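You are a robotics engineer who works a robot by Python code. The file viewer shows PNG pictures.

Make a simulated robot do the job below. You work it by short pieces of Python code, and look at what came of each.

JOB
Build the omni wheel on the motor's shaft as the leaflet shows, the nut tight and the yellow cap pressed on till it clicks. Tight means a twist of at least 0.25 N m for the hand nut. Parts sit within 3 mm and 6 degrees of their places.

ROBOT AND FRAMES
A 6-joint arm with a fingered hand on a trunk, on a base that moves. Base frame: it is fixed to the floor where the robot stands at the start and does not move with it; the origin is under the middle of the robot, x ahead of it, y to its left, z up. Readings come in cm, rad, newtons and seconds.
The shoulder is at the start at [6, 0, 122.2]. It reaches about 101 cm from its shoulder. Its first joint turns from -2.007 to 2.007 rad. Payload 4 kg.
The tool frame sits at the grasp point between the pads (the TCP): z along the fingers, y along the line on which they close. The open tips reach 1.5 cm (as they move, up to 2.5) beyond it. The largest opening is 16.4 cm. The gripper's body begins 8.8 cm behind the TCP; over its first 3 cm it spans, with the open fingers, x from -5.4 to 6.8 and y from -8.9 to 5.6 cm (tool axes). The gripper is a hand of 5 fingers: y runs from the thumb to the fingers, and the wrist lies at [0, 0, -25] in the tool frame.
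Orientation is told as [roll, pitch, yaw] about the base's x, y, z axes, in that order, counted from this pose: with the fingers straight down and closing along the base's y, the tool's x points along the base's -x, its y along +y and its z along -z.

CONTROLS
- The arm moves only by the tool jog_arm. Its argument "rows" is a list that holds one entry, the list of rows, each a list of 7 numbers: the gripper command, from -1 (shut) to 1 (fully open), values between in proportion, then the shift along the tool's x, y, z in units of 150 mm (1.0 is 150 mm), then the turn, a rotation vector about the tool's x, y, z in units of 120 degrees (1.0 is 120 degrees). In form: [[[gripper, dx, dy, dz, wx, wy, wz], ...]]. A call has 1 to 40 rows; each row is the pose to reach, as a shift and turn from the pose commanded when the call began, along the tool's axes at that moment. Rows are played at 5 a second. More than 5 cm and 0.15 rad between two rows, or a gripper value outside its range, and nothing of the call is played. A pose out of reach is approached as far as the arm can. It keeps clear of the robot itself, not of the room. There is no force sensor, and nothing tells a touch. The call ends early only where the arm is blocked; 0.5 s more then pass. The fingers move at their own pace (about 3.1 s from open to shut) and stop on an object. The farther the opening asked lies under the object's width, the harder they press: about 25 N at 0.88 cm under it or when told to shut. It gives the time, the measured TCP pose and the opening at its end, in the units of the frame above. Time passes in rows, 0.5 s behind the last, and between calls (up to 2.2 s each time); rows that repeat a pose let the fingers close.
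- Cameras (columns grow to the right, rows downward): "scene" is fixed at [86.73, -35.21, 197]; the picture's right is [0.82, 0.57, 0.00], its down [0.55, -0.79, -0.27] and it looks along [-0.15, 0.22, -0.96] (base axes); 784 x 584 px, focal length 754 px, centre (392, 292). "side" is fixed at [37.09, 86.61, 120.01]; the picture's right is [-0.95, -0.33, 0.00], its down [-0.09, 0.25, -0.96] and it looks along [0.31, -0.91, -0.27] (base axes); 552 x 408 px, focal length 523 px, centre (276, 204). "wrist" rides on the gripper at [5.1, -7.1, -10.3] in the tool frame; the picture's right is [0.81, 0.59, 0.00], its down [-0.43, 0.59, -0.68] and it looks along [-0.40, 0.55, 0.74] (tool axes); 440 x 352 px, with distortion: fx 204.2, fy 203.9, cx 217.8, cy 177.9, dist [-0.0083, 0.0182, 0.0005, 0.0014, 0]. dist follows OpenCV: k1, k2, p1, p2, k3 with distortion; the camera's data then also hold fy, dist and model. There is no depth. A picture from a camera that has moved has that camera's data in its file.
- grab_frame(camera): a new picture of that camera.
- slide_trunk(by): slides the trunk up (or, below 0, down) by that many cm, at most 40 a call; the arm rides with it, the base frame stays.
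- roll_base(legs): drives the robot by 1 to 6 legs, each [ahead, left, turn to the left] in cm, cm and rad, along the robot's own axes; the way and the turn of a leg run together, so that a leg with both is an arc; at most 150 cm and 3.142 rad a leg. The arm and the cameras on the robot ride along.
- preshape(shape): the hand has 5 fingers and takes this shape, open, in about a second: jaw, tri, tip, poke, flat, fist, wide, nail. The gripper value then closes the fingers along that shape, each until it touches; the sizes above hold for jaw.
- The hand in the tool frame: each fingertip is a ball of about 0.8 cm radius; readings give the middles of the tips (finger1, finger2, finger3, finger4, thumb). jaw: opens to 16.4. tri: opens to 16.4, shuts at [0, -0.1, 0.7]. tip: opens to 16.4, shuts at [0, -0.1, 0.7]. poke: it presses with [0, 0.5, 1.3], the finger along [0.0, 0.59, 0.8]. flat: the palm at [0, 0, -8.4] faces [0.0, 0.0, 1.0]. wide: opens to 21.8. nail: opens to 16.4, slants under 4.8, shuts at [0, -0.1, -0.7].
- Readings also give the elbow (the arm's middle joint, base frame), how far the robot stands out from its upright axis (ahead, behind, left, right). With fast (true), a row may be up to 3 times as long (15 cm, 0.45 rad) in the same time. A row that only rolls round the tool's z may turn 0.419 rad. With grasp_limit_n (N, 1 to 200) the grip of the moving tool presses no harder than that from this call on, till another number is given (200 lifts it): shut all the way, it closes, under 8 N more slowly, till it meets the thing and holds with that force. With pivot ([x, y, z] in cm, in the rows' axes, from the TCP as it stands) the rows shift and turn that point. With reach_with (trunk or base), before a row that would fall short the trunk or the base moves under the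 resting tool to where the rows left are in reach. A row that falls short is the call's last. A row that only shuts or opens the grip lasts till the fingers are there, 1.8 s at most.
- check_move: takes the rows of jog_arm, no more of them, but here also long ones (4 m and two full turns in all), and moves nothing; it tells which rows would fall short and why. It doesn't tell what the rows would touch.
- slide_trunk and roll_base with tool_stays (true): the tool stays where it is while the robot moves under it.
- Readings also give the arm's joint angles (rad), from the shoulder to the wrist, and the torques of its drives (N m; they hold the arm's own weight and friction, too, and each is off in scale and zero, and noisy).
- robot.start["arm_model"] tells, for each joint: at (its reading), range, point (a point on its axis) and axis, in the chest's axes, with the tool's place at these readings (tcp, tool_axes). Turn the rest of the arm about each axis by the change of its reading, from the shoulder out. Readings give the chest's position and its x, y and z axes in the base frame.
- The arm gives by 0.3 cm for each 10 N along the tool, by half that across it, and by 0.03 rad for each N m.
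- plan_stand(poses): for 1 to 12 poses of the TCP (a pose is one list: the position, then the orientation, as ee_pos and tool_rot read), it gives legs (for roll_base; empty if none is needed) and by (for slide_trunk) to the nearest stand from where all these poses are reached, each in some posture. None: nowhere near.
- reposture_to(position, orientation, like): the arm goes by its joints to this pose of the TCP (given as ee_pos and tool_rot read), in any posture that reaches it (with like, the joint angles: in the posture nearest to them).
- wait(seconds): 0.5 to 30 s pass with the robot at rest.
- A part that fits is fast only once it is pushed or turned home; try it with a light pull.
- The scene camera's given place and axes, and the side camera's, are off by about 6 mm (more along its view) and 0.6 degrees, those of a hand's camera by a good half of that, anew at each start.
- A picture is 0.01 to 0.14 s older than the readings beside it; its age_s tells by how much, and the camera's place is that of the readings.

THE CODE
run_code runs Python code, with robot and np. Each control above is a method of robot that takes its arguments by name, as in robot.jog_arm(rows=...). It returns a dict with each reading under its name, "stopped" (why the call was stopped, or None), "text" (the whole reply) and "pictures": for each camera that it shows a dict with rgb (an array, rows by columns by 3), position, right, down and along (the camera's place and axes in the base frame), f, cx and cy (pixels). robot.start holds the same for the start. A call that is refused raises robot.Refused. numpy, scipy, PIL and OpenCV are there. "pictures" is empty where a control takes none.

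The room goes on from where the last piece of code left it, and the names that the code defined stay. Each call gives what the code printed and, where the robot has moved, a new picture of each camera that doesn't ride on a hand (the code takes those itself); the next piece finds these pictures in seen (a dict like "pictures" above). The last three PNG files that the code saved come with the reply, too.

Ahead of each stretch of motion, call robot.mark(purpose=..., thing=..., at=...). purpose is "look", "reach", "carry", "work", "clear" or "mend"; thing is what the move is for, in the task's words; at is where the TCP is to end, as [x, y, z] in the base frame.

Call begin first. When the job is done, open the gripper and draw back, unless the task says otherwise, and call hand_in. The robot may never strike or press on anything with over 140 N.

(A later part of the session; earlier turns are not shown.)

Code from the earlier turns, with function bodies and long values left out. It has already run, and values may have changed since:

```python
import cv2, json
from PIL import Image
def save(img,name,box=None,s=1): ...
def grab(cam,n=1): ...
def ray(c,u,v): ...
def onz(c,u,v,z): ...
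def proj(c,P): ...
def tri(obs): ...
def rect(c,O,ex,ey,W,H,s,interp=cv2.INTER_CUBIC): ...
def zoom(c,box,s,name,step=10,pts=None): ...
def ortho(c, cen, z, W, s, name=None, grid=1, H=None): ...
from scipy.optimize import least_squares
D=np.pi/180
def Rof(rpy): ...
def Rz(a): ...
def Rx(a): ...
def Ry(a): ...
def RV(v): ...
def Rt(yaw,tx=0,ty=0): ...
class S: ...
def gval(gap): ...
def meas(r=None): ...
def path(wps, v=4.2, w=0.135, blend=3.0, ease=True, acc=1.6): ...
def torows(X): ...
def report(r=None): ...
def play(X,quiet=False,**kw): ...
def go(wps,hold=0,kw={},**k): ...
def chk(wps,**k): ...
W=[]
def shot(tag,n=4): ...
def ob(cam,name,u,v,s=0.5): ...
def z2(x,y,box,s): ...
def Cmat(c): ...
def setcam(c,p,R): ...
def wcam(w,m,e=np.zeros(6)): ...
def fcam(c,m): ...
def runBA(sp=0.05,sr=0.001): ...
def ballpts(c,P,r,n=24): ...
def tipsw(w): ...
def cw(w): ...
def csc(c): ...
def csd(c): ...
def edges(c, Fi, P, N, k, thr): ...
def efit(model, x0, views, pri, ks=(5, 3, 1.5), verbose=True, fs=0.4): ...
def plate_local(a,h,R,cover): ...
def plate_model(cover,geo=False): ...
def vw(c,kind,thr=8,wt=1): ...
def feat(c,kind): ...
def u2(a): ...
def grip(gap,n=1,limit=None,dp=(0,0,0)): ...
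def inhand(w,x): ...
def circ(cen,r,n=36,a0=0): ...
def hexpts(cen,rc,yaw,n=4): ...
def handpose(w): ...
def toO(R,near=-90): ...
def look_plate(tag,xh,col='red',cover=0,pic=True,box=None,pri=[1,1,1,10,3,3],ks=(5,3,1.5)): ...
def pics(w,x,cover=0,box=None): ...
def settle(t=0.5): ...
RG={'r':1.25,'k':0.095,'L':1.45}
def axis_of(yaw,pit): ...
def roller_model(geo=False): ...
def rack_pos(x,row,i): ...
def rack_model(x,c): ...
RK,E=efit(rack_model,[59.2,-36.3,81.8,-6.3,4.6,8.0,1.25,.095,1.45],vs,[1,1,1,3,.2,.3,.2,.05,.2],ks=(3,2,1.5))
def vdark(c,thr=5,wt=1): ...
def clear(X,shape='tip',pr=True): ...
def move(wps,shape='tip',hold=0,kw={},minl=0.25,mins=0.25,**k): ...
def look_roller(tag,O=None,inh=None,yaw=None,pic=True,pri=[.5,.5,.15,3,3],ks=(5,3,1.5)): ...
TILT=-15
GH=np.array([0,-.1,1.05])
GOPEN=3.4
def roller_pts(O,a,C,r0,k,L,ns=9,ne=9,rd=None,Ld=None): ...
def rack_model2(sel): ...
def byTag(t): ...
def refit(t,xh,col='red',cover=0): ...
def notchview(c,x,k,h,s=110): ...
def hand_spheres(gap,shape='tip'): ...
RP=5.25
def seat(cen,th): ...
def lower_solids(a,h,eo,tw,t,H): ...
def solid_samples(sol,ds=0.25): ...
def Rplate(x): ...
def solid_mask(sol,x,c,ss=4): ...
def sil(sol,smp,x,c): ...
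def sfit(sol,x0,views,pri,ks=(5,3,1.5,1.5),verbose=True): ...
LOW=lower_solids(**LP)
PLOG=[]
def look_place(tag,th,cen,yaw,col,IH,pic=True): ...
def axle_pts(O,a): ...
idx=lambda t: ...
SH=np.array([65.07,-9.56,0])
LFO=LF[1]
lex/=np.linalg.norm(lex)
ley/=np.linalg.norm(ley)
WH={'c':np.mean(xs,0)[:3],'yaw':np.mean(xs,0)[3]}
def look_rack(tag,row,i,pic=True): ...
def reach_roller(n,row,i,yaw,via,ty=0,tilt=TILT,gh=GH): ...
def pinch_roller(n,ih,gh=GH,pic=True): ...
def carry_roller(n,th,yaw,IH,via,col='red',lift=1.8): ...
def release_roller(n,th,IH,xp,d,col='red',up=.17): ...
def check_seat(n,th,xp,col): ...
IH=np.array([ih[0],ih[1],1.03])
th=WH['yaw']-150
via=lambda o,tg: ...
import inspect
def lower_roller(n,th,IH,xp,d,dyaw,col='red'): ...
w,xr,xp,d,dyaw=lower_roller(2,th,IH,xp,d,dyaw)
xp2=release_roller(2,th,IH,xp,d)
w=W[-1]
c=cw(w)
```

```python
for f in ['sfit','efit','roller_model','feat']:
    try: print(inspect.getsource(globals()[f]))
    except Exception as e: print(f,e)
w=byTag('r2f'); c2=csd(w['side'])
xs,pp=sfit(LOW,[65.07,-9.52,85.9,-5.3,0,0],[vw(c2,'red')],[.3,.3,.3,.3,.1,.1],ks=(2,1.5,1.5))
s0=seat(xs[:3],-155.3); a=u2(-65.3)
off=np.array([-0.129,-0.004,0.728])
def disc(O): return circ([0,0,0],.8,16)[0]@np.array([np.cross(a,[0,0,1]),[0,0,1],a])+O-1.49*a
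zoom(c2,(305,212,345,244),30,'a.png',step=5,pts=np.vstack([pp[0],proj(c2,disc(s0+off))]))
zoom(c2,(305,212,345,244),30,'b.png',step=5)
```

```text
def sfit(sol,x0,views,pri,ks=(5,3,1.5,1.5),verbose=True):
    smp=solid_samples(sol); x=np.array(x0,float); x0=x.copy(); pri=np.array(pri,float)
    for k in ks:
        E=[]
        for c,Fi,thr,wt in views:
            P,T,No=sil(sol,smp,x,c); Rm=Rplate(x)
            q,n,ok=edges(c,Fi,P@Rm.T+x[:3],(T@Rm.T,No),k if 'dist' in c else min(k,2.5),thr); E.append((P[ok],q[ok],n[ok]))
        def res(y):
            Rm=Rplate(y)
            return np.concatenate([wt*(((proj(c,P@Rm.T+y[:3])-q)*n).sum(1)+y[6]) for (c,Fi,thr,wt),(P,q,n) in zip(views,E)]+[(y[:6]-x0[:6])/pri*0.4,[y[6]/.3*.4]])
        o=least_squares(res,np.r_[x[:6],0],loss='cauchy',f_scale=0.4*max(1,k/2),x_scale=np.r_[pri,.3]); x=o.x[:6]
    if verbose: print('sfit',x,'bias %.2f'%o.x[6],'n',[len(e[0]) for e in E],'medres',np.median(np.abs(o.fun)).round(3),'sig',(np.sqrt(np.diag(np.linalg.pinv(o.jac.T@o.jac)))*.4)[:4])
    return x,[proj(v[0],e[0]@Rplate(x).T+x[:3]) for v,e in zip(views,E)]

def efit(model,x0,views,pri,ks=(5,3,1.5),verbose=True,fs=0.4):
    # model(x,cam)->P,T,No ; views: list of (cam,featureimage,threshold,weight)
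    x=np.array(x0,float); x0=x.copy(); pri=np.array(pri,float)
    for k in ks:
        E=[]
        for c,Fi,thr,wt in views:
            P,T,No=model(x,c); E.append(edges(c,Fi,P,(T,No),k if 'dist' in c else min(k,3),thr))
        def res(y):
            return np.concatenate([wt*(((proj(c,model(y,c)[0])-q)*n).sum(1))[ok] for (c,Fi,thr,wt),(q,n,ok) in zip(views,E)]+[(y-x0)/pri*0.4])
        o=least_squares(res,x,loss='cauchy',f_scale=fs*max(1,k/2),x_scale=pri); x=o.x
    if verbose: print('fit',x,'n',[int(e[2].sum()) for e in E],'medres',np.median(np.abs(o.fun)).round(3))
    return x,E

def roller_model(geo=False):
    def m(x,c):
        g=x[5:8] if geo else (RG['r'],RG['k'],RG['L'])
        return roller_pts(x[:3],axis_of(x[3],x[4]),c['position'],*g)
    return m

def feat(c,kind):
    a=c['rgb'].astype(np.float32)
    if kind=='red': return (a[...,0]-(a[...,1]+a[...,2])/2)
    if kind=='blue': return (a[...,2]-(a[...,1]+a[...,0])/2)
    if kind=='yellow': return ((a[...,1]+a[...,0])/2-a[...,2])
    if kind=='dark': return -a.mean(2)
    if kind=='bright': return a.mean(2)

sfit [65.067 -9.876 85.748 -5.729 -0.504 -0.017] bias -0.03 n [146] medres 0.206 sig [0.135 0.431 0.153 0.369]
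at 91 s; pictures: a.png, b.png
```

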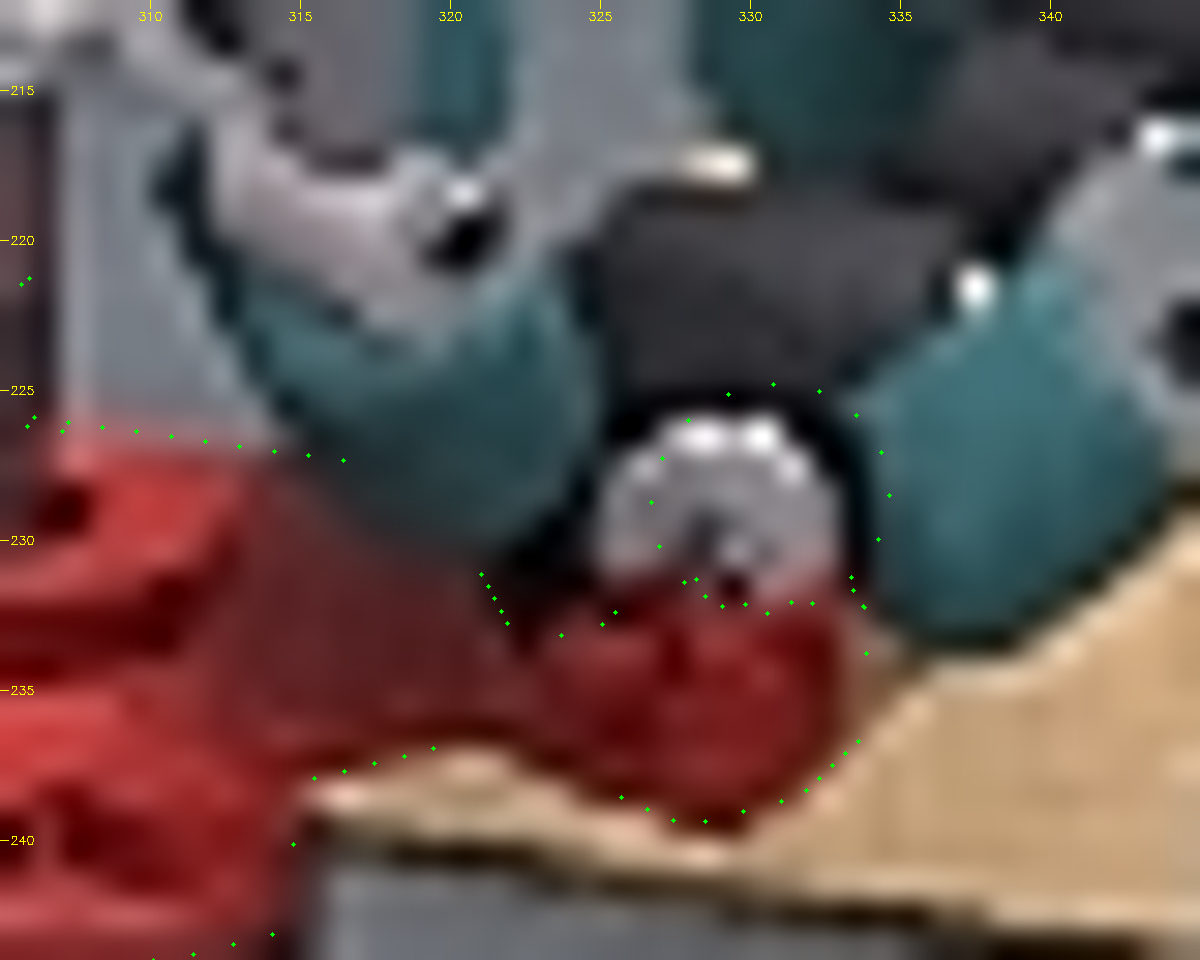

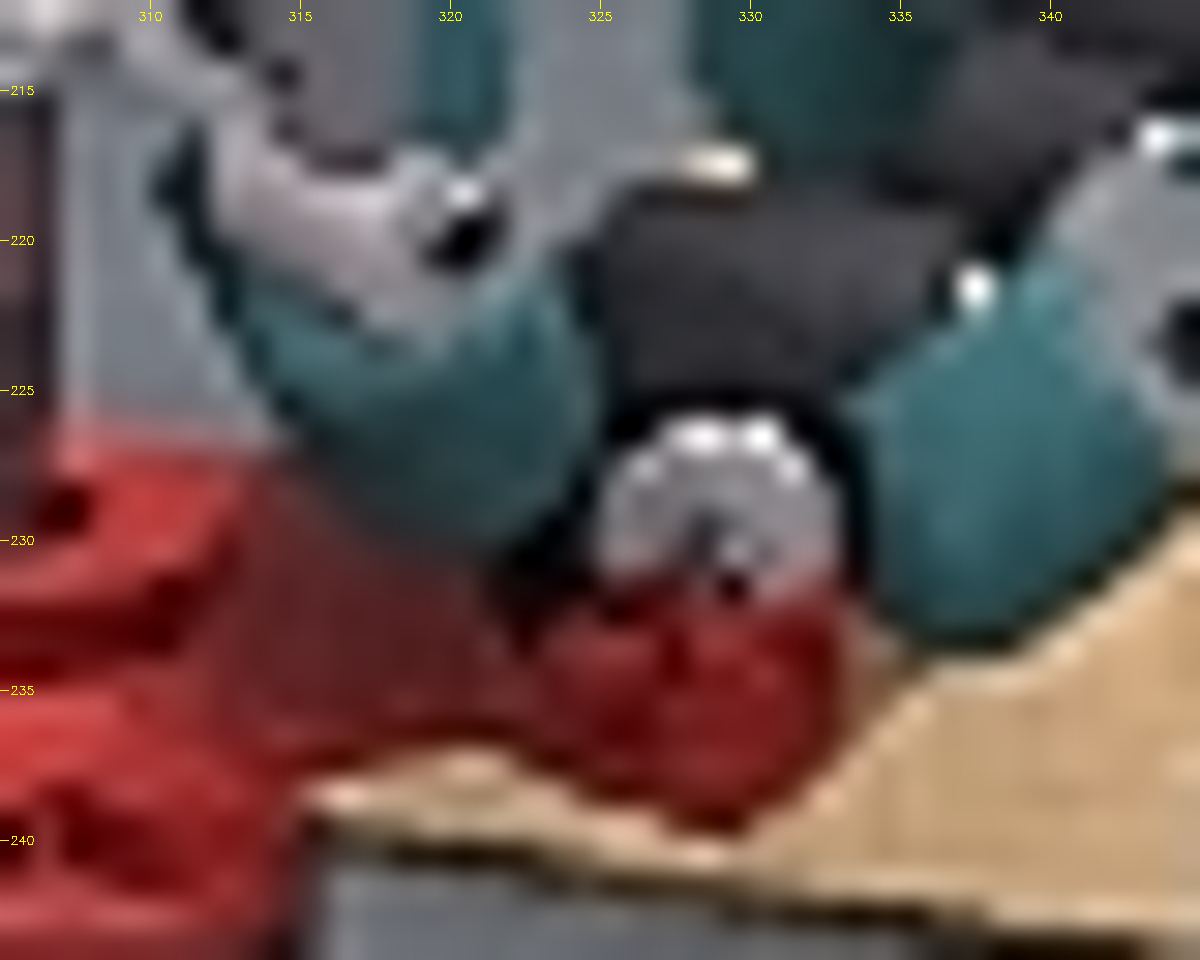

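```python
def disc_centre(c2,uv0,r=4.0):
    g=cv2.resize(c2['rgb'].astype(np.float32)[...,1],None,fx=1,fy=1)
    from scipy.ndimage import map_coordinates
    uv=np.array(uv0,float)
    for it in range(4):
        Q=[]
        for t in np.radians(np.linspace(170,370,21)):
            e=np.array([np.cos(t),np.sin(t)]); s=np.linspace(r-1.5,r+1.5,31); P=uv+np.outer(s,e)-.5
            v=map_coordinates(g,[P[:,1],P[:,0]],order=3); dv=-np.gradient(v); dv=np.maximum(dv,0)**2
            Q.append(uv+e*(s@dv)/dv.sum())
        Q=np.array(Q); o=least_squares(lambda y:np.r_[np.linalg.norm(Q-y[:2],axis=1)-y[2],(y[2]-4.05)*2],[*uv,r],loss='cauchy',f_scale=.3); uv=o.x[:2]
    return o.x
for tag,uv,x0 in[('r2e',(331.8,224.5),PLOG[-3][1]),('r2f',(328.9,229.6),PLOG[-2][1]),('r2g',(328.7,230.5),PLOG[-1][1])]:
    w=byTag(tag); c2=csd(w['side']); c=cw(w); p,R=handpose(w)
    xs,pp=sfit(LOW,[65.07,-9.52,x0[2]-.1,*x0[3:]],[vw(c2,'red')],[.3,.05,.3,.3,.5,.5],ks=(2,1.5,1.5),verbose=False)
    dc=disc_centre(c2,uv); print(tag,xs,dc)
    for z in(1.0,1.15,1.3,1.45):
        xr,E=efit(roller_model(),[*(p+R@np.array([.12-(z-1)*.44,-.3+(z-1)*.6,z])),-65.3,0],[vdark(c)],[.3,.3,.003,3,3],ks=(3,2,1.5),verbose=False)
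        rel=xr[:3]-x0[:3]; O=xs[:3]+rel
        dd=rel-(Rplate(x0)@np.array([*(RP*u2(210)[:2]),.26]))
        print('  z',z,'ih',R.T@(xr[:3]-p),'side resid',proj(c2,O-1.49*u2(-65.3))-dc[:2],'off seat rad %.2f tan %.2f z %.2f'%(dd@u2(-155.3),dd@u2(-65.3),dd[2]))
```

```text
r2e [64.988 -9.535 85.87  -5.715 -0.919 -0.433] [331.644 225.565   4.125]
  z 1.0 ih [ 0.096 -0.219  1.029] side resid [ 1.715 -1.071] off seat rad 0.56 tan -0.37 z 1.73
  z 1.15 ih [ 0.019 -0.175  1.162] side resid [ 1.189 -0.644] off seat rad 0.47 tan -0.29 z 1.62
  z 1.3 ih [-0.06  -0.118  1.301] side resid [ 0.591 -0.219] off seat rad 0.37 tan -0.21 z 1.51
  z 1.45 ih [-0.148 -0.106  1.423] side resid [0.223 0.186] off seat rad 0.32 tan -0.12 z 1.40
r2f [64.954 -9.528 85.859 -5.592 -0.526 -0.277] [328.906 229.902   4.045]
  z 1.0 ih [ 0.116 -0.279  1.007] side resid [ 1.801 -1.145] off seat rad 0.09 tan -0.04 z 0.74
  z 1.15 ih [ 0.041 -0.225  1.145] side resid [ 1.224 -0.719] off seat rad -0.01 tan 0.03 z 0.63
  z 1.3 ih [-0.036 -0.175  1.28 ] side resid [ 0.672 -0.296] off seat rad -0.10 tan 0.11 z 0.52
  z 1.45 ih [-0.082 -0.124  1.416] side resid [0.147 0.175] off seat rad -0.19 tan 0.16 z 0.41
r2g [64.961 -9.528 86.071 -5.541  2.628 -5.523] [328.891 230.899   4.044]
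  z 1.0 ih [ 0.127 -0.328  0.99 ] side resid [ 1.453 -0.756] off seat rad 0.05 tan -0.01 z 0.72
  z 1.15 ih [ 0.054 -0.268  1.129] side resid [ 0.851 -0.326] off seat rad -0.05 tan 0.06 z 0.61
  z 1.3 ih [-0.02  -0.227  1.261] side resid [0.352 0.098] off seat rad -0.13 tan 0.14 z 0.50
  z 1.45 ih [-0.059 -0.182  1.395] side resid [-0.133  0.577] off seat rad -0.22 tan 0.18 z 0.39
at 91 s; pictures: none, as the robot has not moved
```

```python
robot.mark(purpose='mend',thing='roller 2',at=[60.45,-11.8,87.55])
IH=np.array([-.04,-.17,1.33])
sh=.2*u2(-155.3)-.16*u2(-65.3)
p0=S.p.copy()
X=np.array([np.r_[p0+sh*.3+[0,0,.5],S.o,S.g],np.r_[p0+sh+[0,0,.62],S.o,S.g],np.r_[p0+sh+[0,0,.55],S.o,S.g],np.r_[p0+sh+[0,0,.22],S.o,S.g]])
play(X)
w,xr,xp,d,dyaw=look_place('r2h',th,np.array([65.33,-9.5,85.91]),-5.3,'red',IH)
xp,_=sfit(LOW,[*xp[:4],0,0],[vw(cw(w),'red')],[.5,.5,.3,3,5,5]); print(xp)
```

```text
t 92.4 pos [ 60.45 -11.85  87.67] err [-0.033 -0.067  0.099] roterr(deg) [-0.279  0.19   0.231] gap 2.45 stopped None
fit [ 60.712 -11.795  86.36  -69.811   2.258] n [21] medres 0.193
roller in hand [-0.075 -0.214  1.311] axis dev y,z (deg) [3.93 3.67] tips [[1.14, 1.49, 0.6], [-1.07, 1.57, 0.58], [0.03, -2.12, 0.74]]
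sfit [65.364 -9.598 86.115 -5.232  2.381 -5.036] bias 0.45 n [141] medres 0.23 sig [0.027 0.008 0.017 0.134]
to seat: radial 0.11 tang -0.05 z 0.02  dyaw 4.6 pitch 2.3
sfit [65.363 -9.599 86.115 -5.227  2.391 -5.035] bias 0.45 n [140] medres 0.225 sig [0.027 0.008 0.017 0.134]
[65.363 -9.599 86.115 -5.227  2.391 -5.035]
at 92 s; pictures: scene, side, a.png, b.png
```

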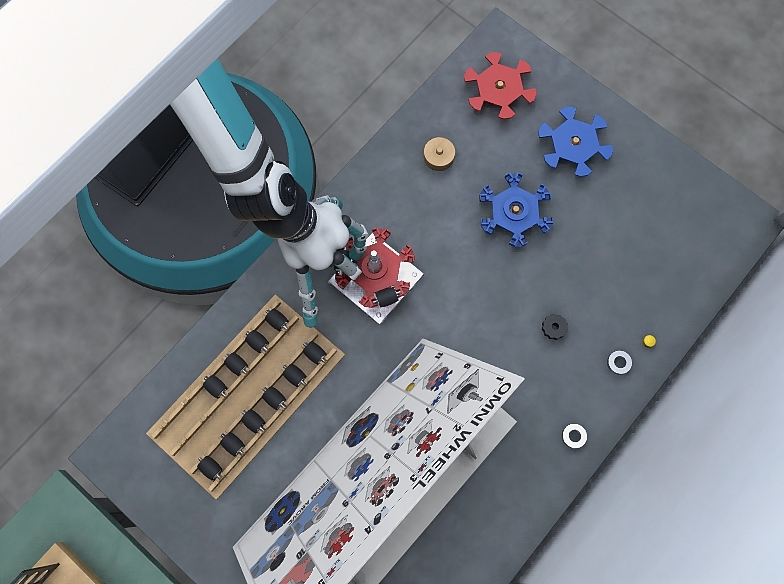

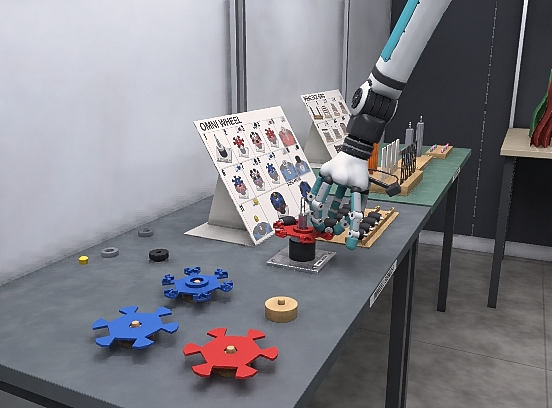

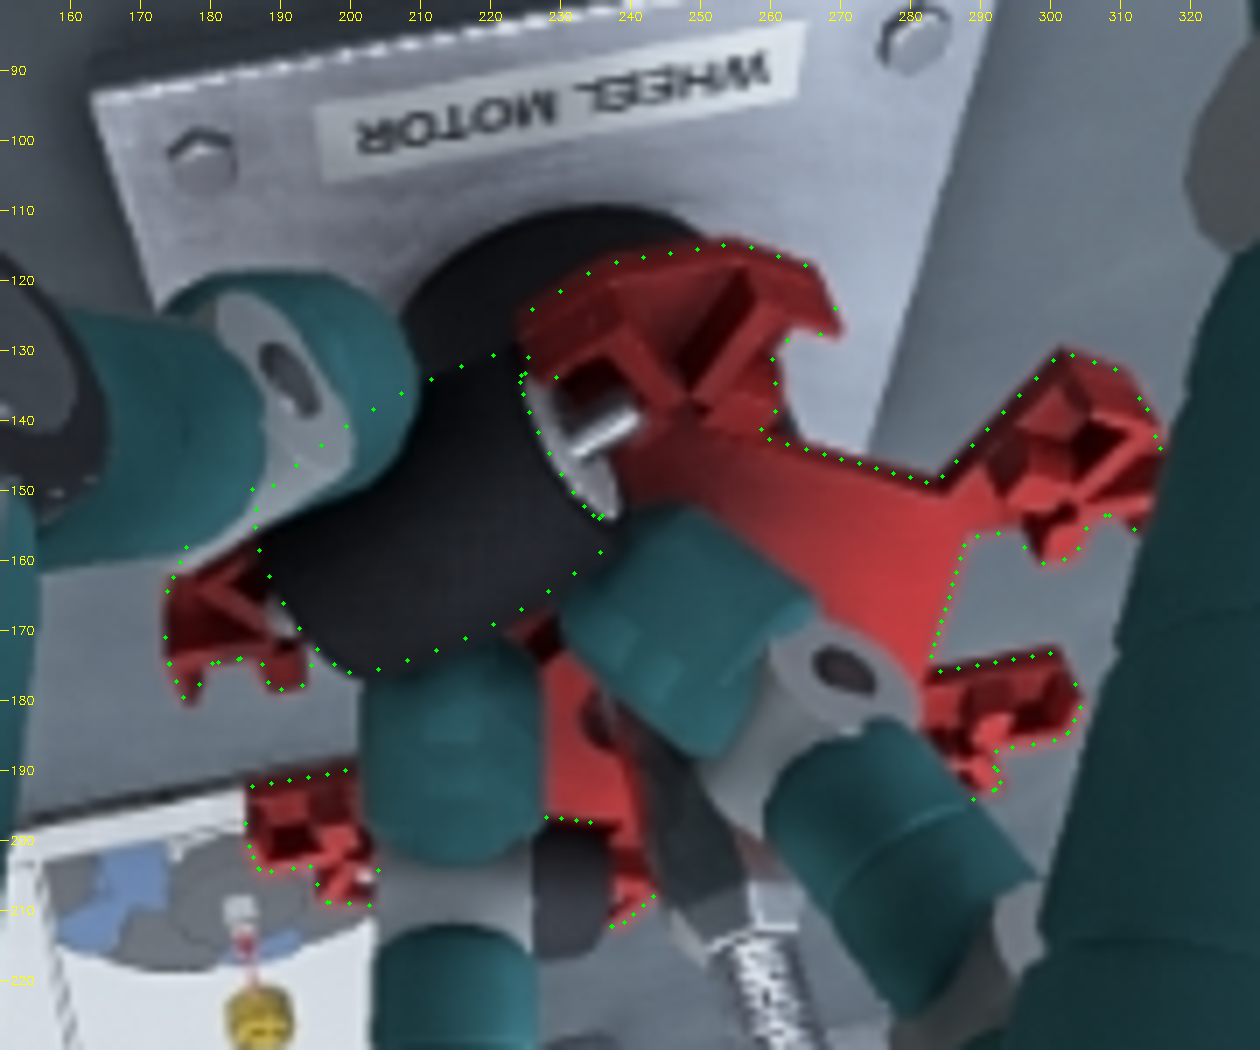

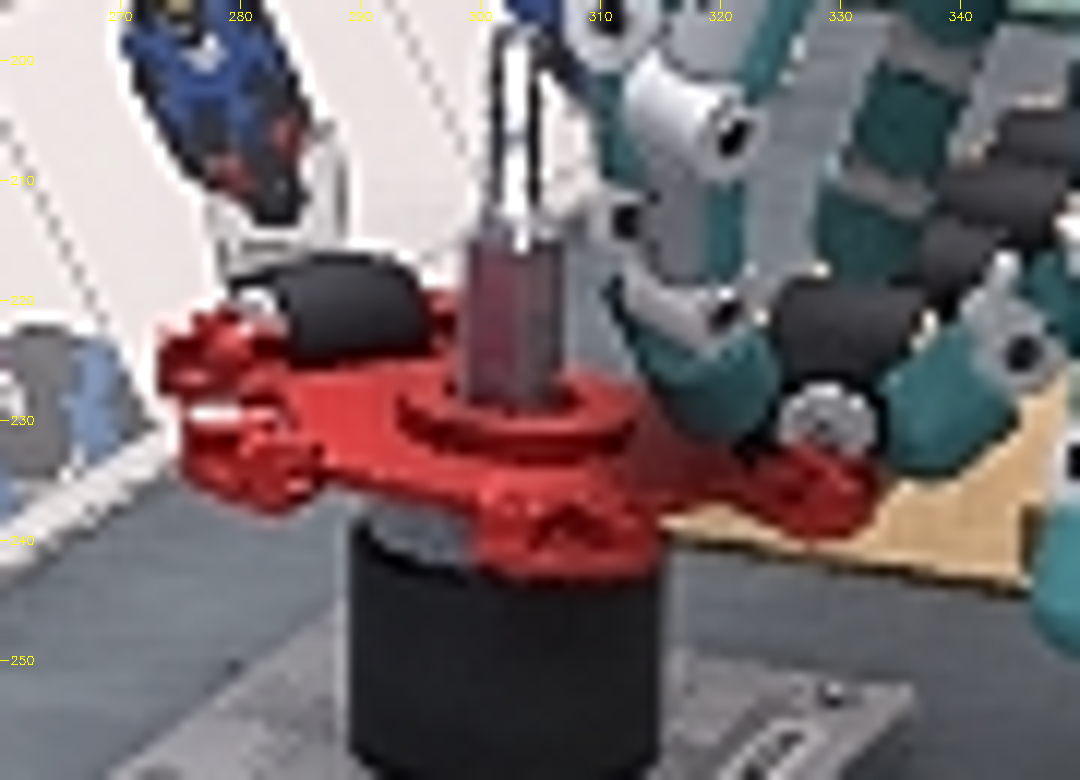

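```python
def wire(c,box,s,name,lines,cols=None):
    a=zoom(c,box,s,None,step=5); a=np.ascontiguousarray((255*(a/255.)**.6).astype(np.uint8))
    for i,L in enumerate(lines):
        P=(proj(c,L)-box[:2])*s
        cv2.polylines(a,[P.round().astype(np.int32)],False,cols[i] if cols else (0,255,0),1,cv2.LINE_AA)
    Image.fromarray(a).save(name); return a
def plate_lines(xp,sol=LOW):
    Rm=Rplate(xp); L=[]
    for poly,z0,z1 in sol[1:]:
        P=np.c_[np.vstack([poly,poly[:1]]),np.full(len(poly)+1,z1)]; L.append(P@Rm.T+xp[:3])
    return L
w=W[-1]; c=cw(w)
L=plate_lines(xp); Rm=Rplate(xp); s0=xp[:3]+Rm@np.array([*(RP*u2(210)[:2]),.26]); a=Rm@u2(300)
L2=[np.array([s0-2.2*a,s0+2.2*a]),np.array([s0-2.2*a,s0+2.2*a])+[0,0,.5]]
wire(c,(215,110,270,160),20,'a.png',L+L2,[(0,255,0)]*len(L)+[(0,255,255),(255,255,0)])
wire(c,(215,110,270,160),20,'b.png',[])
w1=byTag('r1i'); wire(cw(w1),(205,125,260,175),20,'c.png',[])
```

```text
at 92 s; pictures: a.png, b.png, c.png
```

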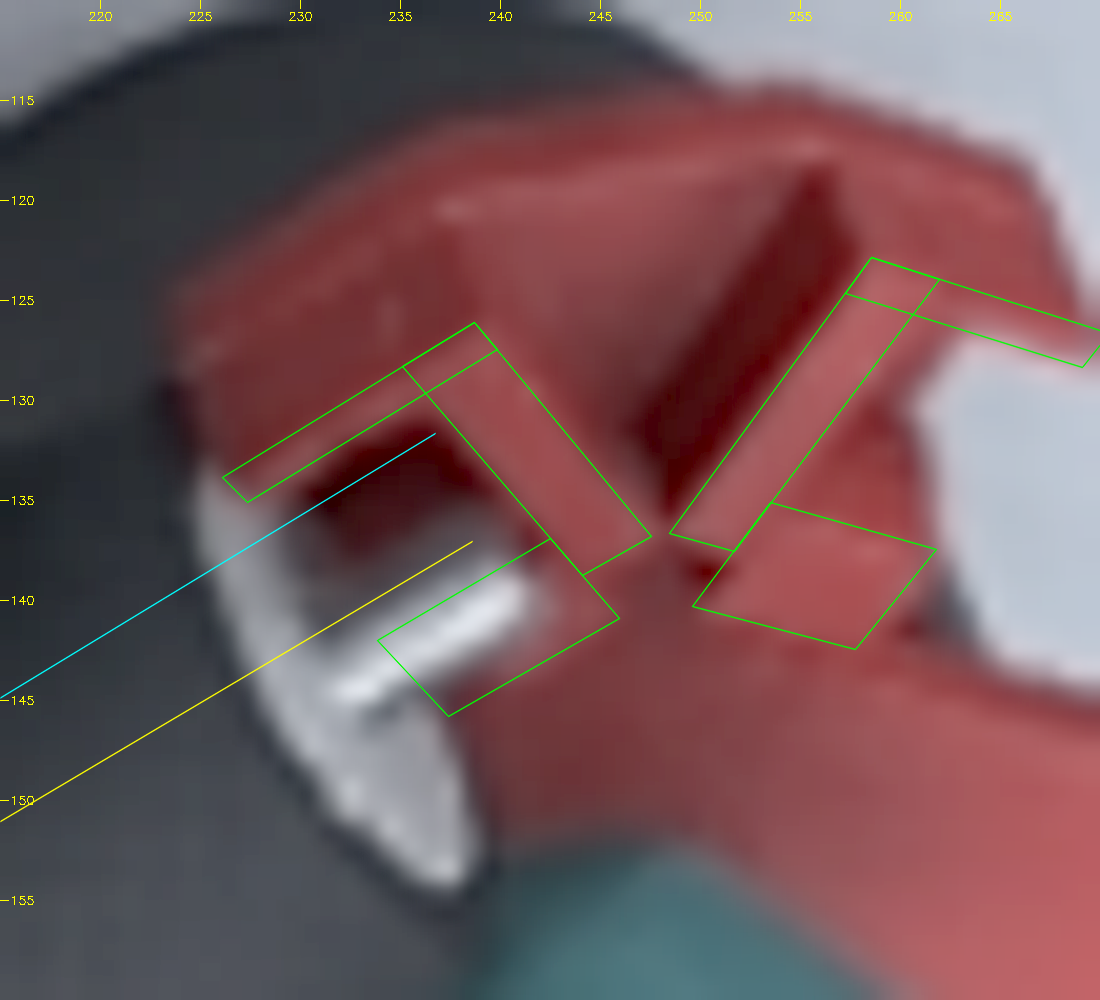

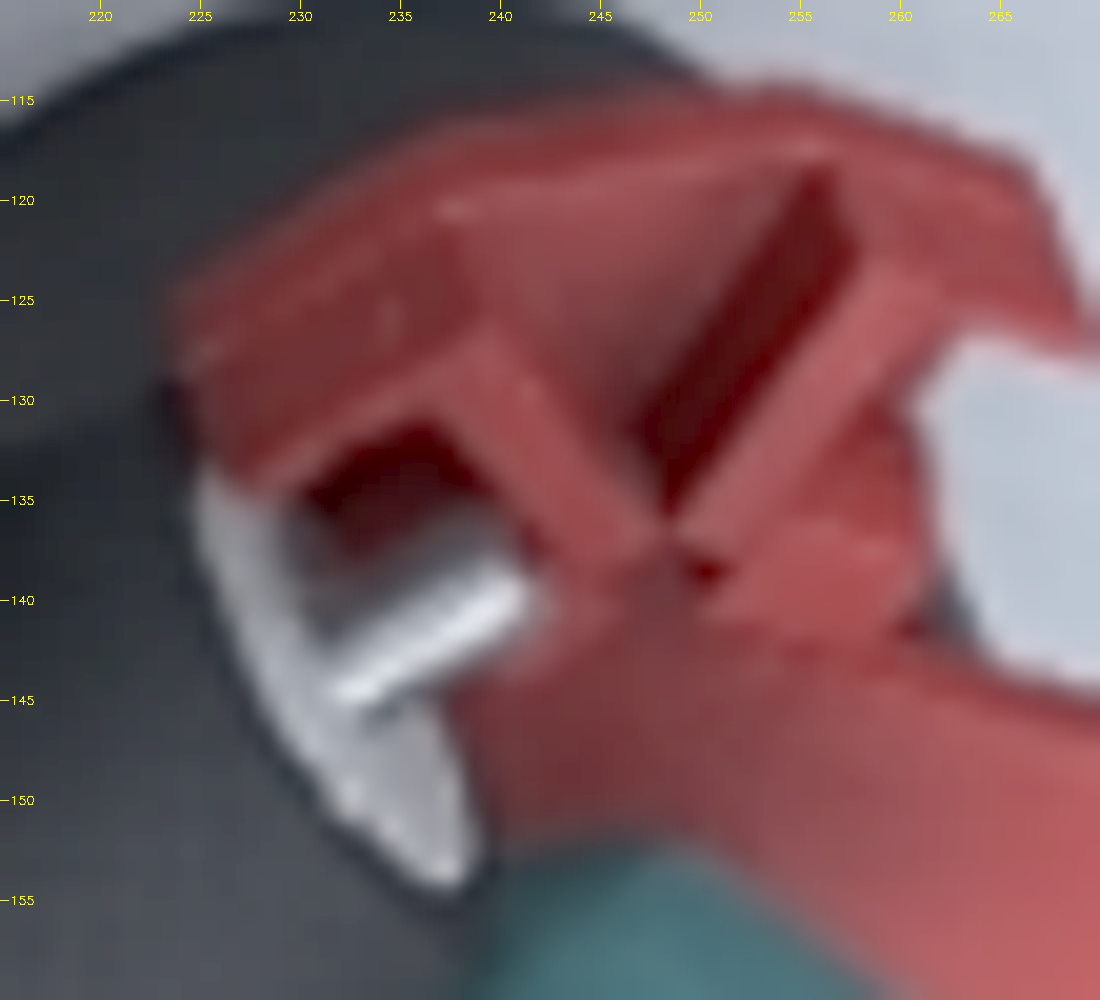

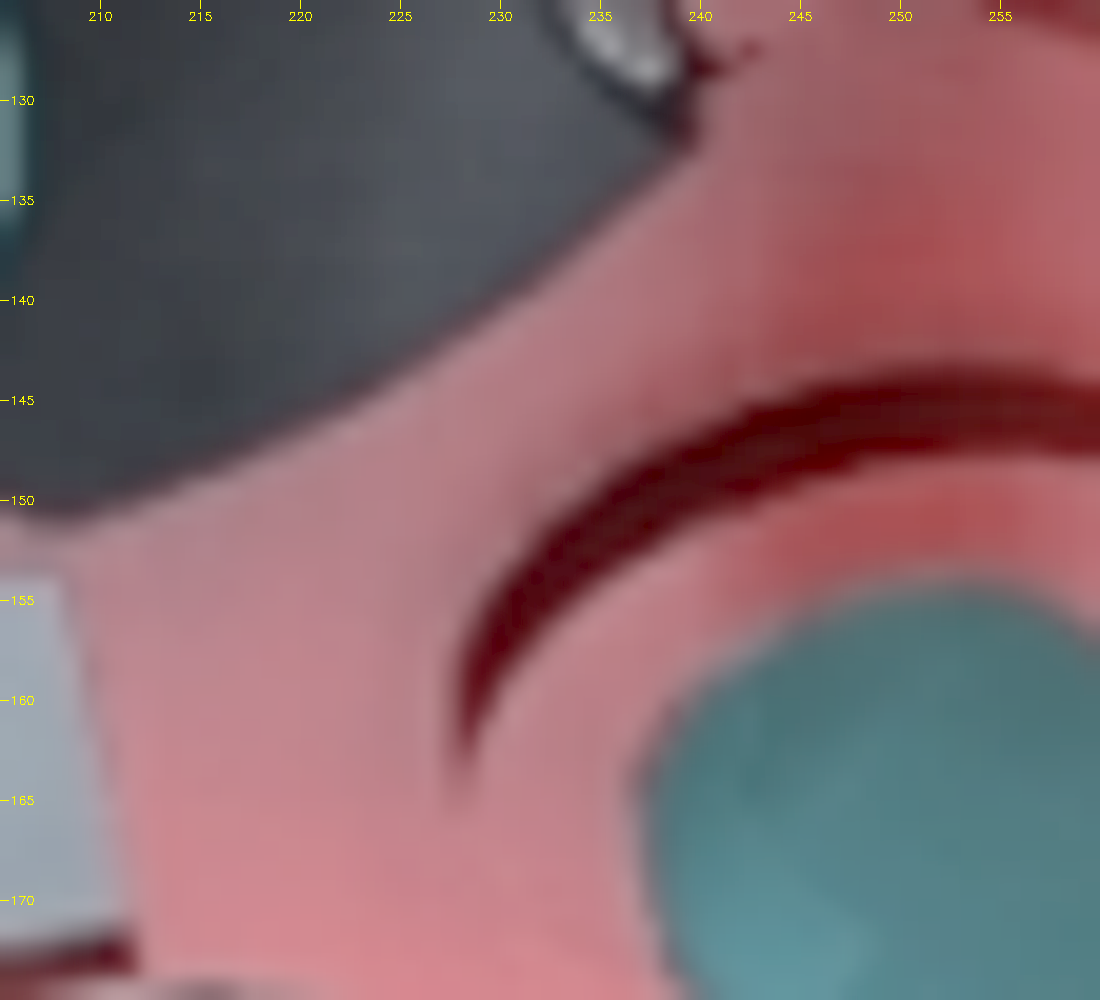

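```python
IH=np.array([-.08,-.14,1.42])
sh=.31*u2(-155.3)+.03*u2(-65.3)
p0=S.p.copy()
play(np.array([np.r_[p0+sh*.6+[0,0,.12],S.o,S.g],np.r_[p0+sh+[0,0,.05],S.o,S.g]]))
w,xr,xp,d,dyaw=look_place('r2i',th,np.array([65.33,-9.5,85.91]),-5.3,'red',IH)
xp,_=sfit(LOW,[*xp[:4],0,0],[vw(cw(w),'red')],[.5,.5,.3,3,5,5]); print(xp)
```

```text
t 93.0 pos [ 60.36 -11.96  87.76] err [ 0.146 -0.02   0.139] roterr(deg) [-0.174  0.239  0.059] gap 2.4 stopped None
fit [ 60.645 -11.843  86.252 -70.745   2.97 ] n [21] medres 0.2
roller in hand [-0.098 -0.182  1.402] axis dev y,z (deg) [4.453 4.671] tips [[1.14, 1.49, 0.6], [-1.07, 1.57, 0.58], [-0.03, -2.03, 0.68]]
sfit [65.434 -9.486 85.795 -5.518 -0.02  -0.295] bias 0.41 n [146] medres 0.222 sig [0.024 0.008 0.015 0.147]
to seat: radial -0.09 tang -0.16 z -0.20  dyaw 5.2 pitch 3.0
sfit [65.435 -9.487 85.796 -5.523 -0.046 -0.34 ] bias 0.40 n [143] medres 0.205 sig [0.026 0.008 0.017 0.157]
[65.435 -9.487 85.796 -5.523 -0.046 -0.34 ]
at 93 s; pictures: scene, side, a.png, b.png
```

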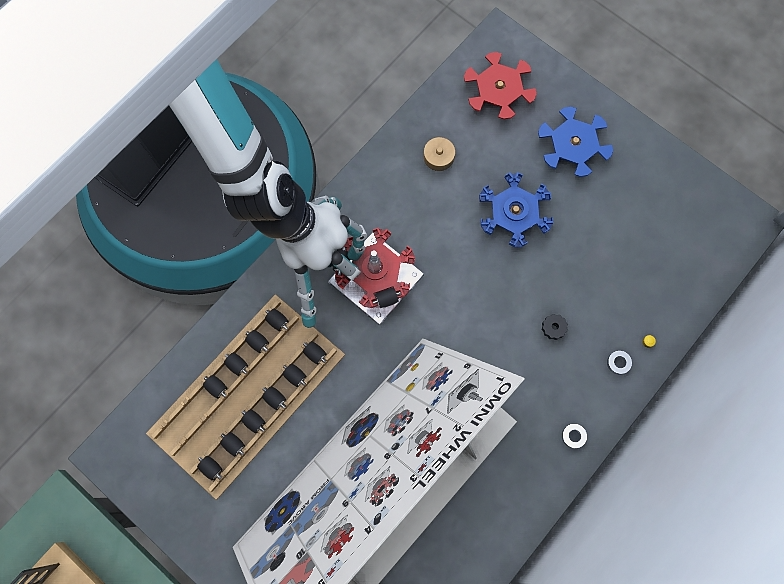

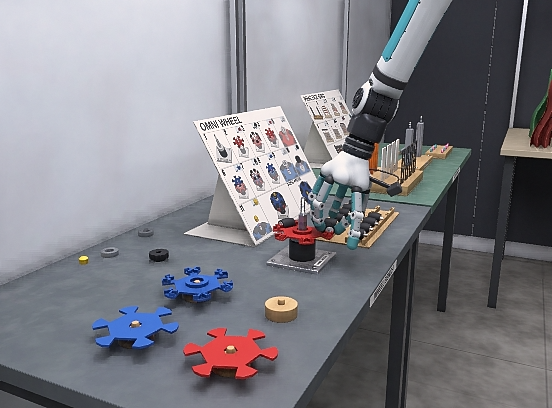

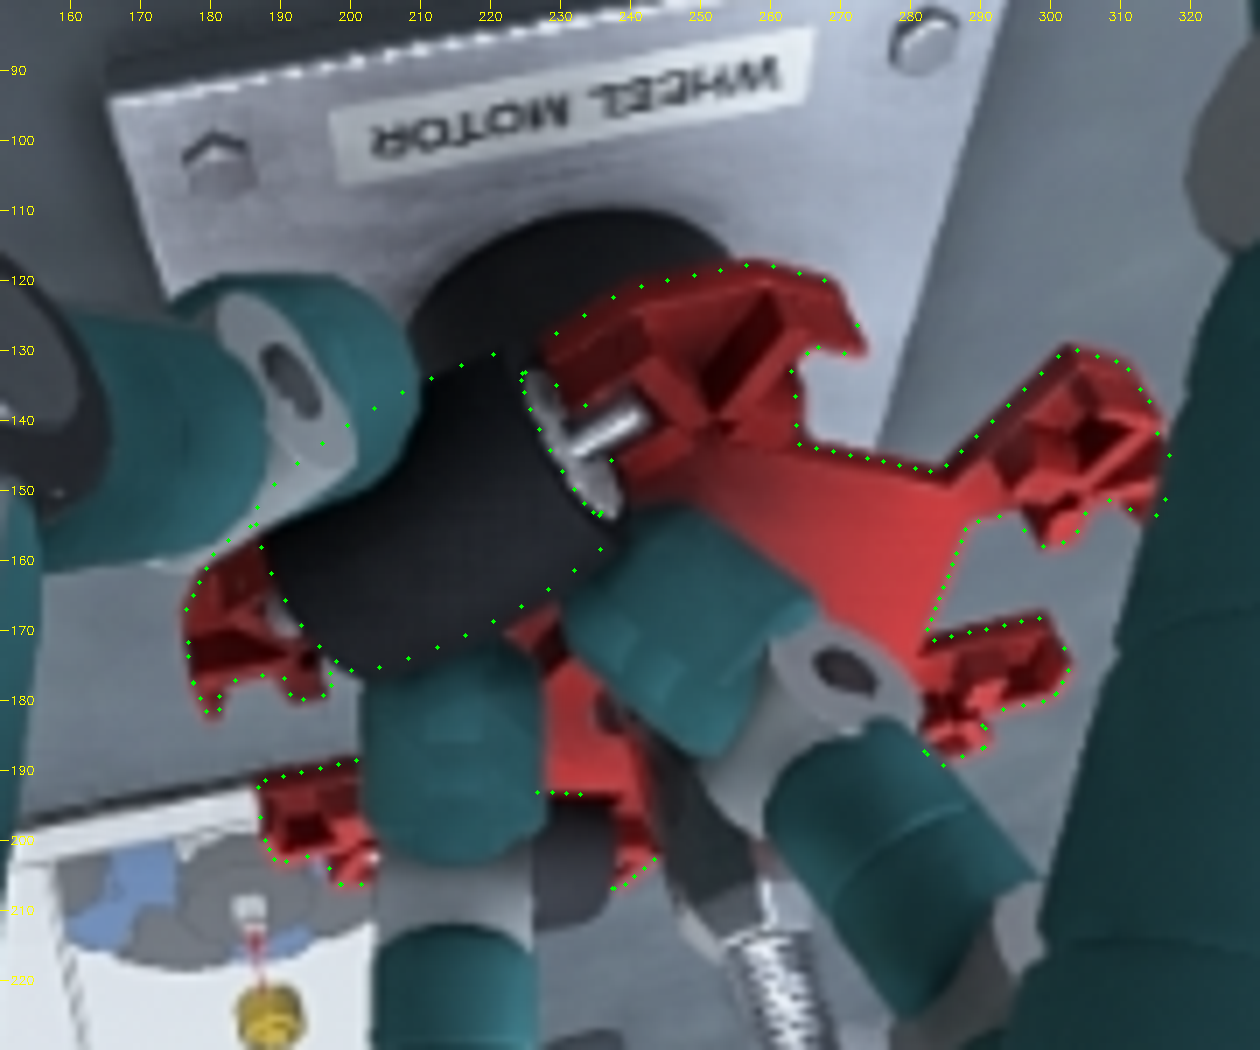

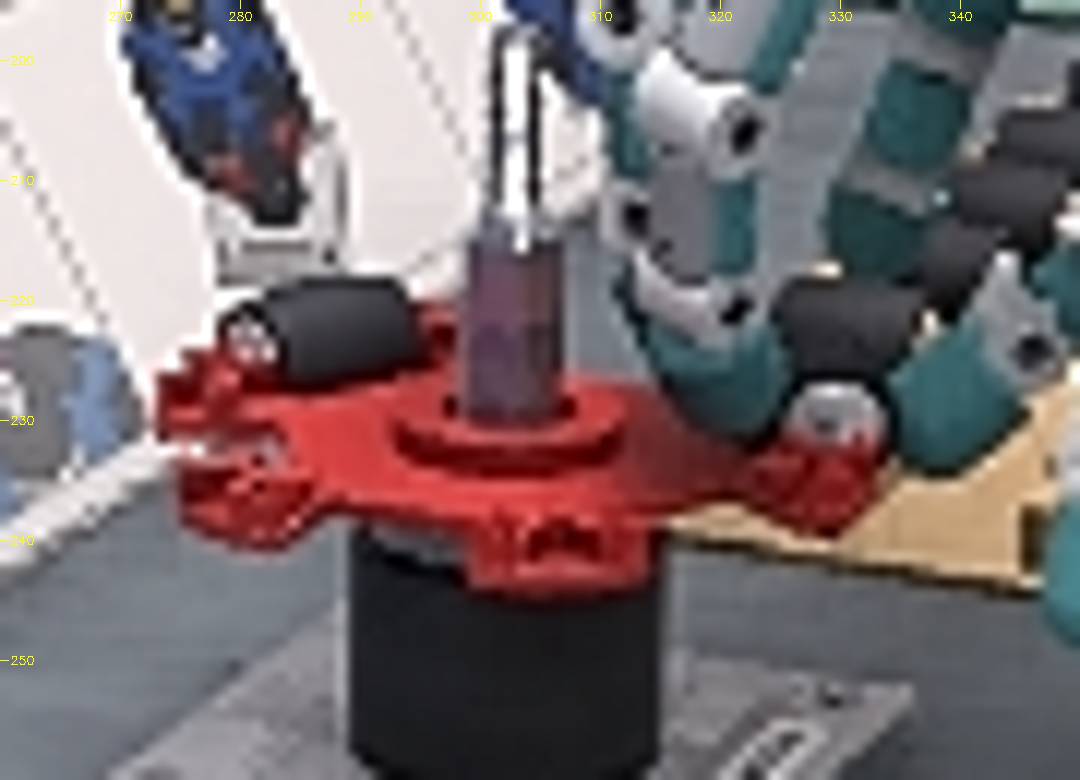

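```python
def let_go(n,th,xp,col='red',dp=(0,0,0)):
    R=Rt(*S.o); p0=S.p+np.array(dp); robot.mark(purpose='clear',thing='roller %d'%n,at=list(map(float,p0-R[:,2]*3)))
    g=gval(3.3); X=np.vstack([np.r_[S.p,S.o,g]]+[np.r_[p0-R[:,2]*s,S.o,g] for s in(.4,1.2,2.2,3.0)])
    play(X); return check_seat(n,th,xp,col)
xp2=let_go(2,th,xp); print(xp2,WH)
```

```text
t 95.3 pos [ 59.17 -12.28  90.41] err [-0.113  0.092 -0.03 ] roterr(deg) [-0.174  0.239  0.059] gap 3.18 stopped None
sfit [65.448 -9.487 85.853 -5.387  0.119 -0.211] bias 0.19 n [202] medres 0.142 sig [0.026 0.007 0.019 0.118]
fit [ 60.707 -11.7    86.115 -65.931   1.038] n [28] medres 0.147
seated? radial -0.02 tang 0.04 (if z is right), pitch 1.0
[65.448 -9.487 85.853 -5.387  0.119 -0.211] {'c': array([65.171, -9.434, 85.87 ]), 'yaw': np.float64(-5.387116424205138)}
at 95 s; pictures: scene, side, a.png, b.png
```

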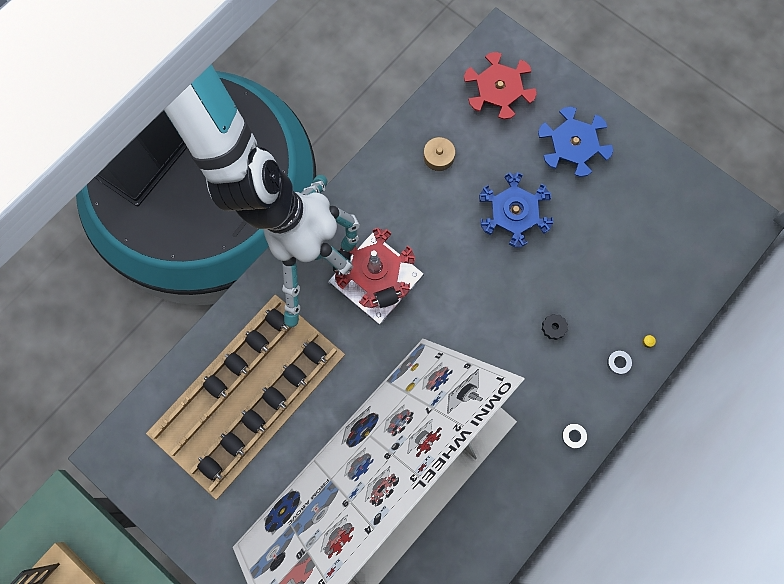

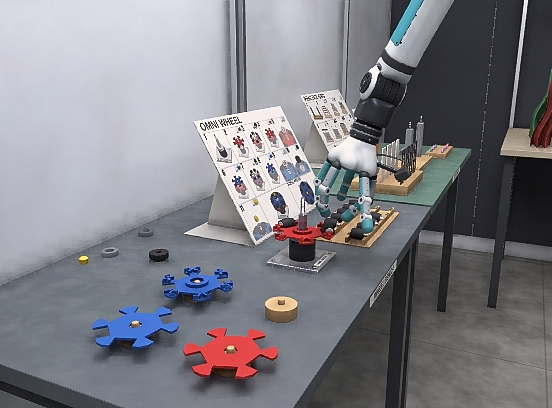

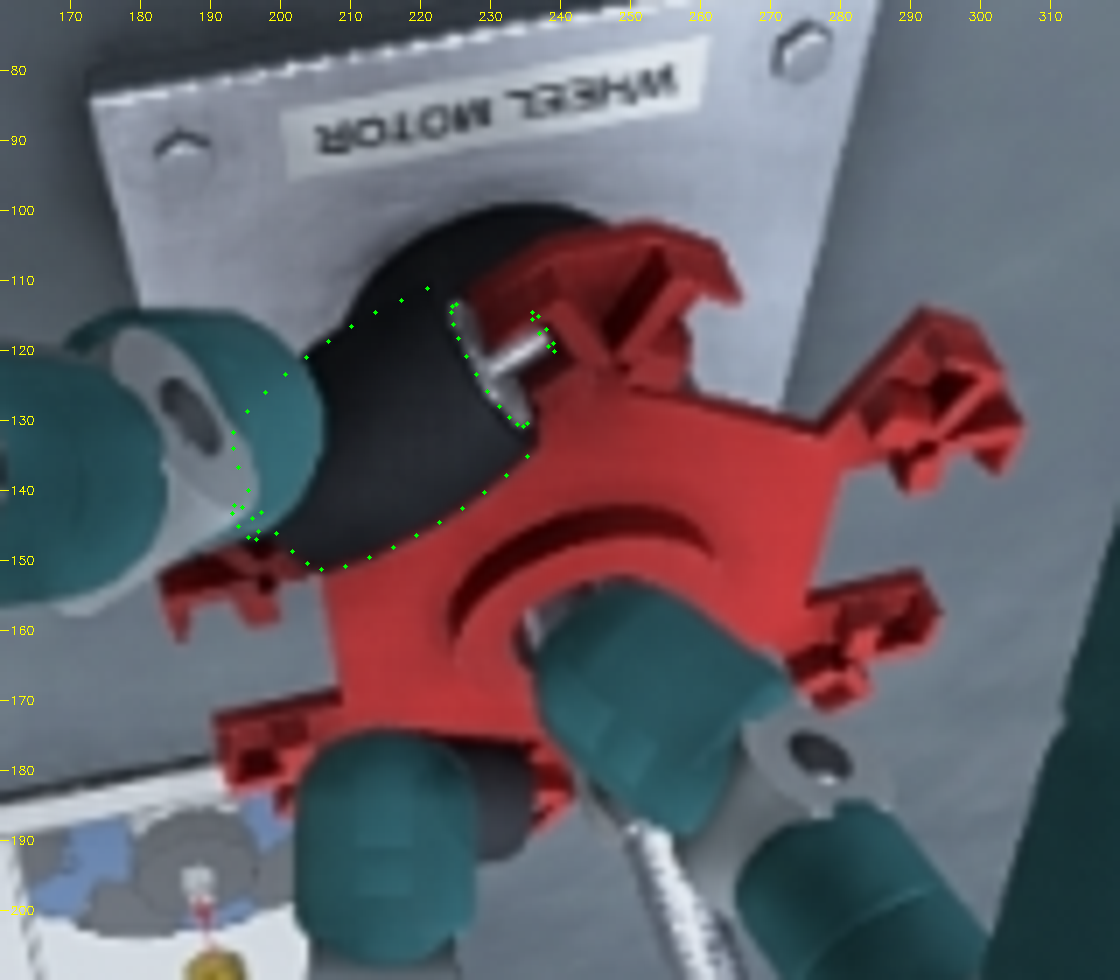

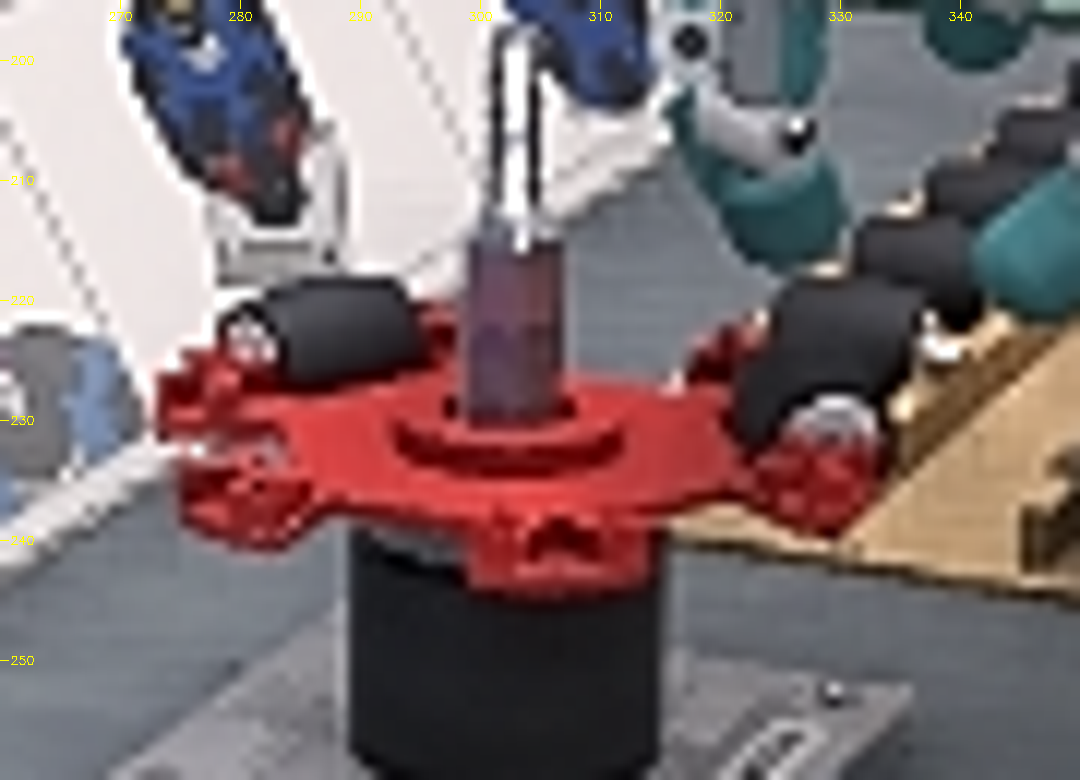

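```python
WTOP=[87.4]
def clear(X,shape='tip',pr=True):
    dl=[];ds=[];dt=[];dw=[]
    for x in X:
        Sx=hand_spheres((x[6]+1)*8.2,shape); P=x[:3]+Sx[:,:3]@Rt(*x[3:6]).T
        q=P-LFO; a=np.clip(q@lex,0,42.1); b=np.clip(q@ley,-.5,30.2)
        dl.append((np.linalg.norm(q-np.outer(a,lex)-np.outer(b,ley),axis=1)-Sx[:,3]).min())
        rr=np.linalg.norm(P[:,:2]-SH[:2],axis=1)
        z=np.clip(P[:,2],80,92.7); ds.append((np.sqrt(rr**2+(P[:,2]-z)**2)-Sx[:,3]-np.where(z>90,.5,.87)).min())
        dt.append((P[:,2]-Sx[:,3]).min()-79.92)
        dw.append((np.hypot(np.maximum(rr-6.6,0),P[:,2]-np.clip(P[:,2],84.8,WTOP[0]))-Sx[:,3]).min())
    if pr: print('rows',len(X),'clear: leaflet %.1f shaft %.1f table %.1f wheel %.1f (row %d; inner rows %.1f)'%(min(dl),min(ds),min(dt),min(dw),int(np.argmin(dw)),min(dw[2:-4] or [9])))
    return min(dl),min(ds),min(dt)
IH0=np.array([-.05,-.13,1.42])
def look_roller(tag,inh=None,pic=True,ks=(3,2,1.5),w=None,pri=[.3,.05,.08,1,1],**k):
    w=w or shot(tag); c=cw(w); p,R=handpose(w); inh=IH0 if inh is None else np.array([inh[0],IH0[1],IH0[2]])
    def ax(x): 
        a=R@np.array([-1,x[3]*D,x[4]*D]); return a/np.linalg.norm(a)
    m=lambda x,c: roller_pts(p+R@x[:3],ax(x),c['position'],RG['r'],RG['k'],RG['L'])
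    x,E=efit(m,[*inh,0,0],[vdark(c)],pri,ks=ks,verbose=False); a=ax(x)
    print('roller in hand',x,'n',int(E[0][2].sum()),'gap',S.r['finger_gap'])
    if pic: zoom(c,(140,70,300,230),7,'a.png',pts=proj(c,m(x,c)[0]))
    return w,np.r_[p+R@x[:3],np.arctan2(a[1],a[0])/D,np.arcsin(a[2])/D],x[:3],x[3:]
for t in['r1c','r1d','r1e','r1f','r2c','r2e','r2f','r2g','r2h','r2i']:
    print(t,end=' '); look_roller(None,w=byTag(t),pic=False,ks=(5,3,2,1.5))
def plan_reach(row,i,yaw,via,ty=0,tilt=TILT,gh=GH):
    O=rack_pos(RK,row,i); o=np.array([yaw,tilt,ty]); R=Rt(*o); tg=O-R@gh; g=gval(GOPEN)
    wps=[(p,oo,g) for p,oo in via(o,tg)]+[(tg-R[:,2]*6.5,o,g),(tg-R[:,2]*2.8,o,g,2),(tg,o,g,1)]
    print(tg); clear(path(wps,blend=2.5)); chk(wps,blend=2.5)
via3=lambda o,tg:[(np.array([57,-15.5,95.5]),(-75,-15,0)),(np.array([55.5,-23,94.5]),(-150,-15,0))]
plan_reach(0,0,RK[3]-180,via3)
```

```text
r1c roller in hand [ 0.26  -0.168  0.999 -0.123 -0.39 ] n 23 gap 3.18
r1d roller in hand [ 0.254 -0.179  1.02  -0.322  0.054] n 25 gap 3.18
r1e roller in hand [ 0.227 -0.197  1.073 -0.327  0.096] n 26 gap 3.18
r1f roller in hand [ 0.201 -0.16   1.14  -0.152  0.293] n 23 gap 3.18
r2c roller in hand [ 0.143 -0.217  0.924 -0.061  0.131] n 27 gap 3.18
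r2e roller in hand [ 0.104 -0.221  1.018 -0.232 -0.048] n 26 gap 3.18
r2f roller in hand [ 0.184 -0.325  0.886  1.119 -0.242] n 25 gap 3.18
r2g roller in hand [ 0.176 -0.356  0.907  0.707  0.146] n 25 gap 3.18
r2h roller in hand [ 0.101 -0.281  1.032 -0.151 -0.129] n 26 gap 3.18
r2i roller in hand [ 0.196 -0.152  1.46  -8.321  6.033] n 10 gap 3.18
[ 56.397 -24.102  82.844]
rows 22 clear: leaflet 6.9 shaft 2.3 table 0.4 wheel 2.1 (row 21; inner rows 2.8)
22 rows
every row is in reach
fingertips at the last pose, as now bent (base frame): [[67.6, -21.7, 82.6], [57.6, -26.2, 82.6], [54.7, -25.9, 82.6], [45.9, -19.2, 82.7], [56.6, -22.0, 81.5]]
at 95 s; pictures: scene, side
```

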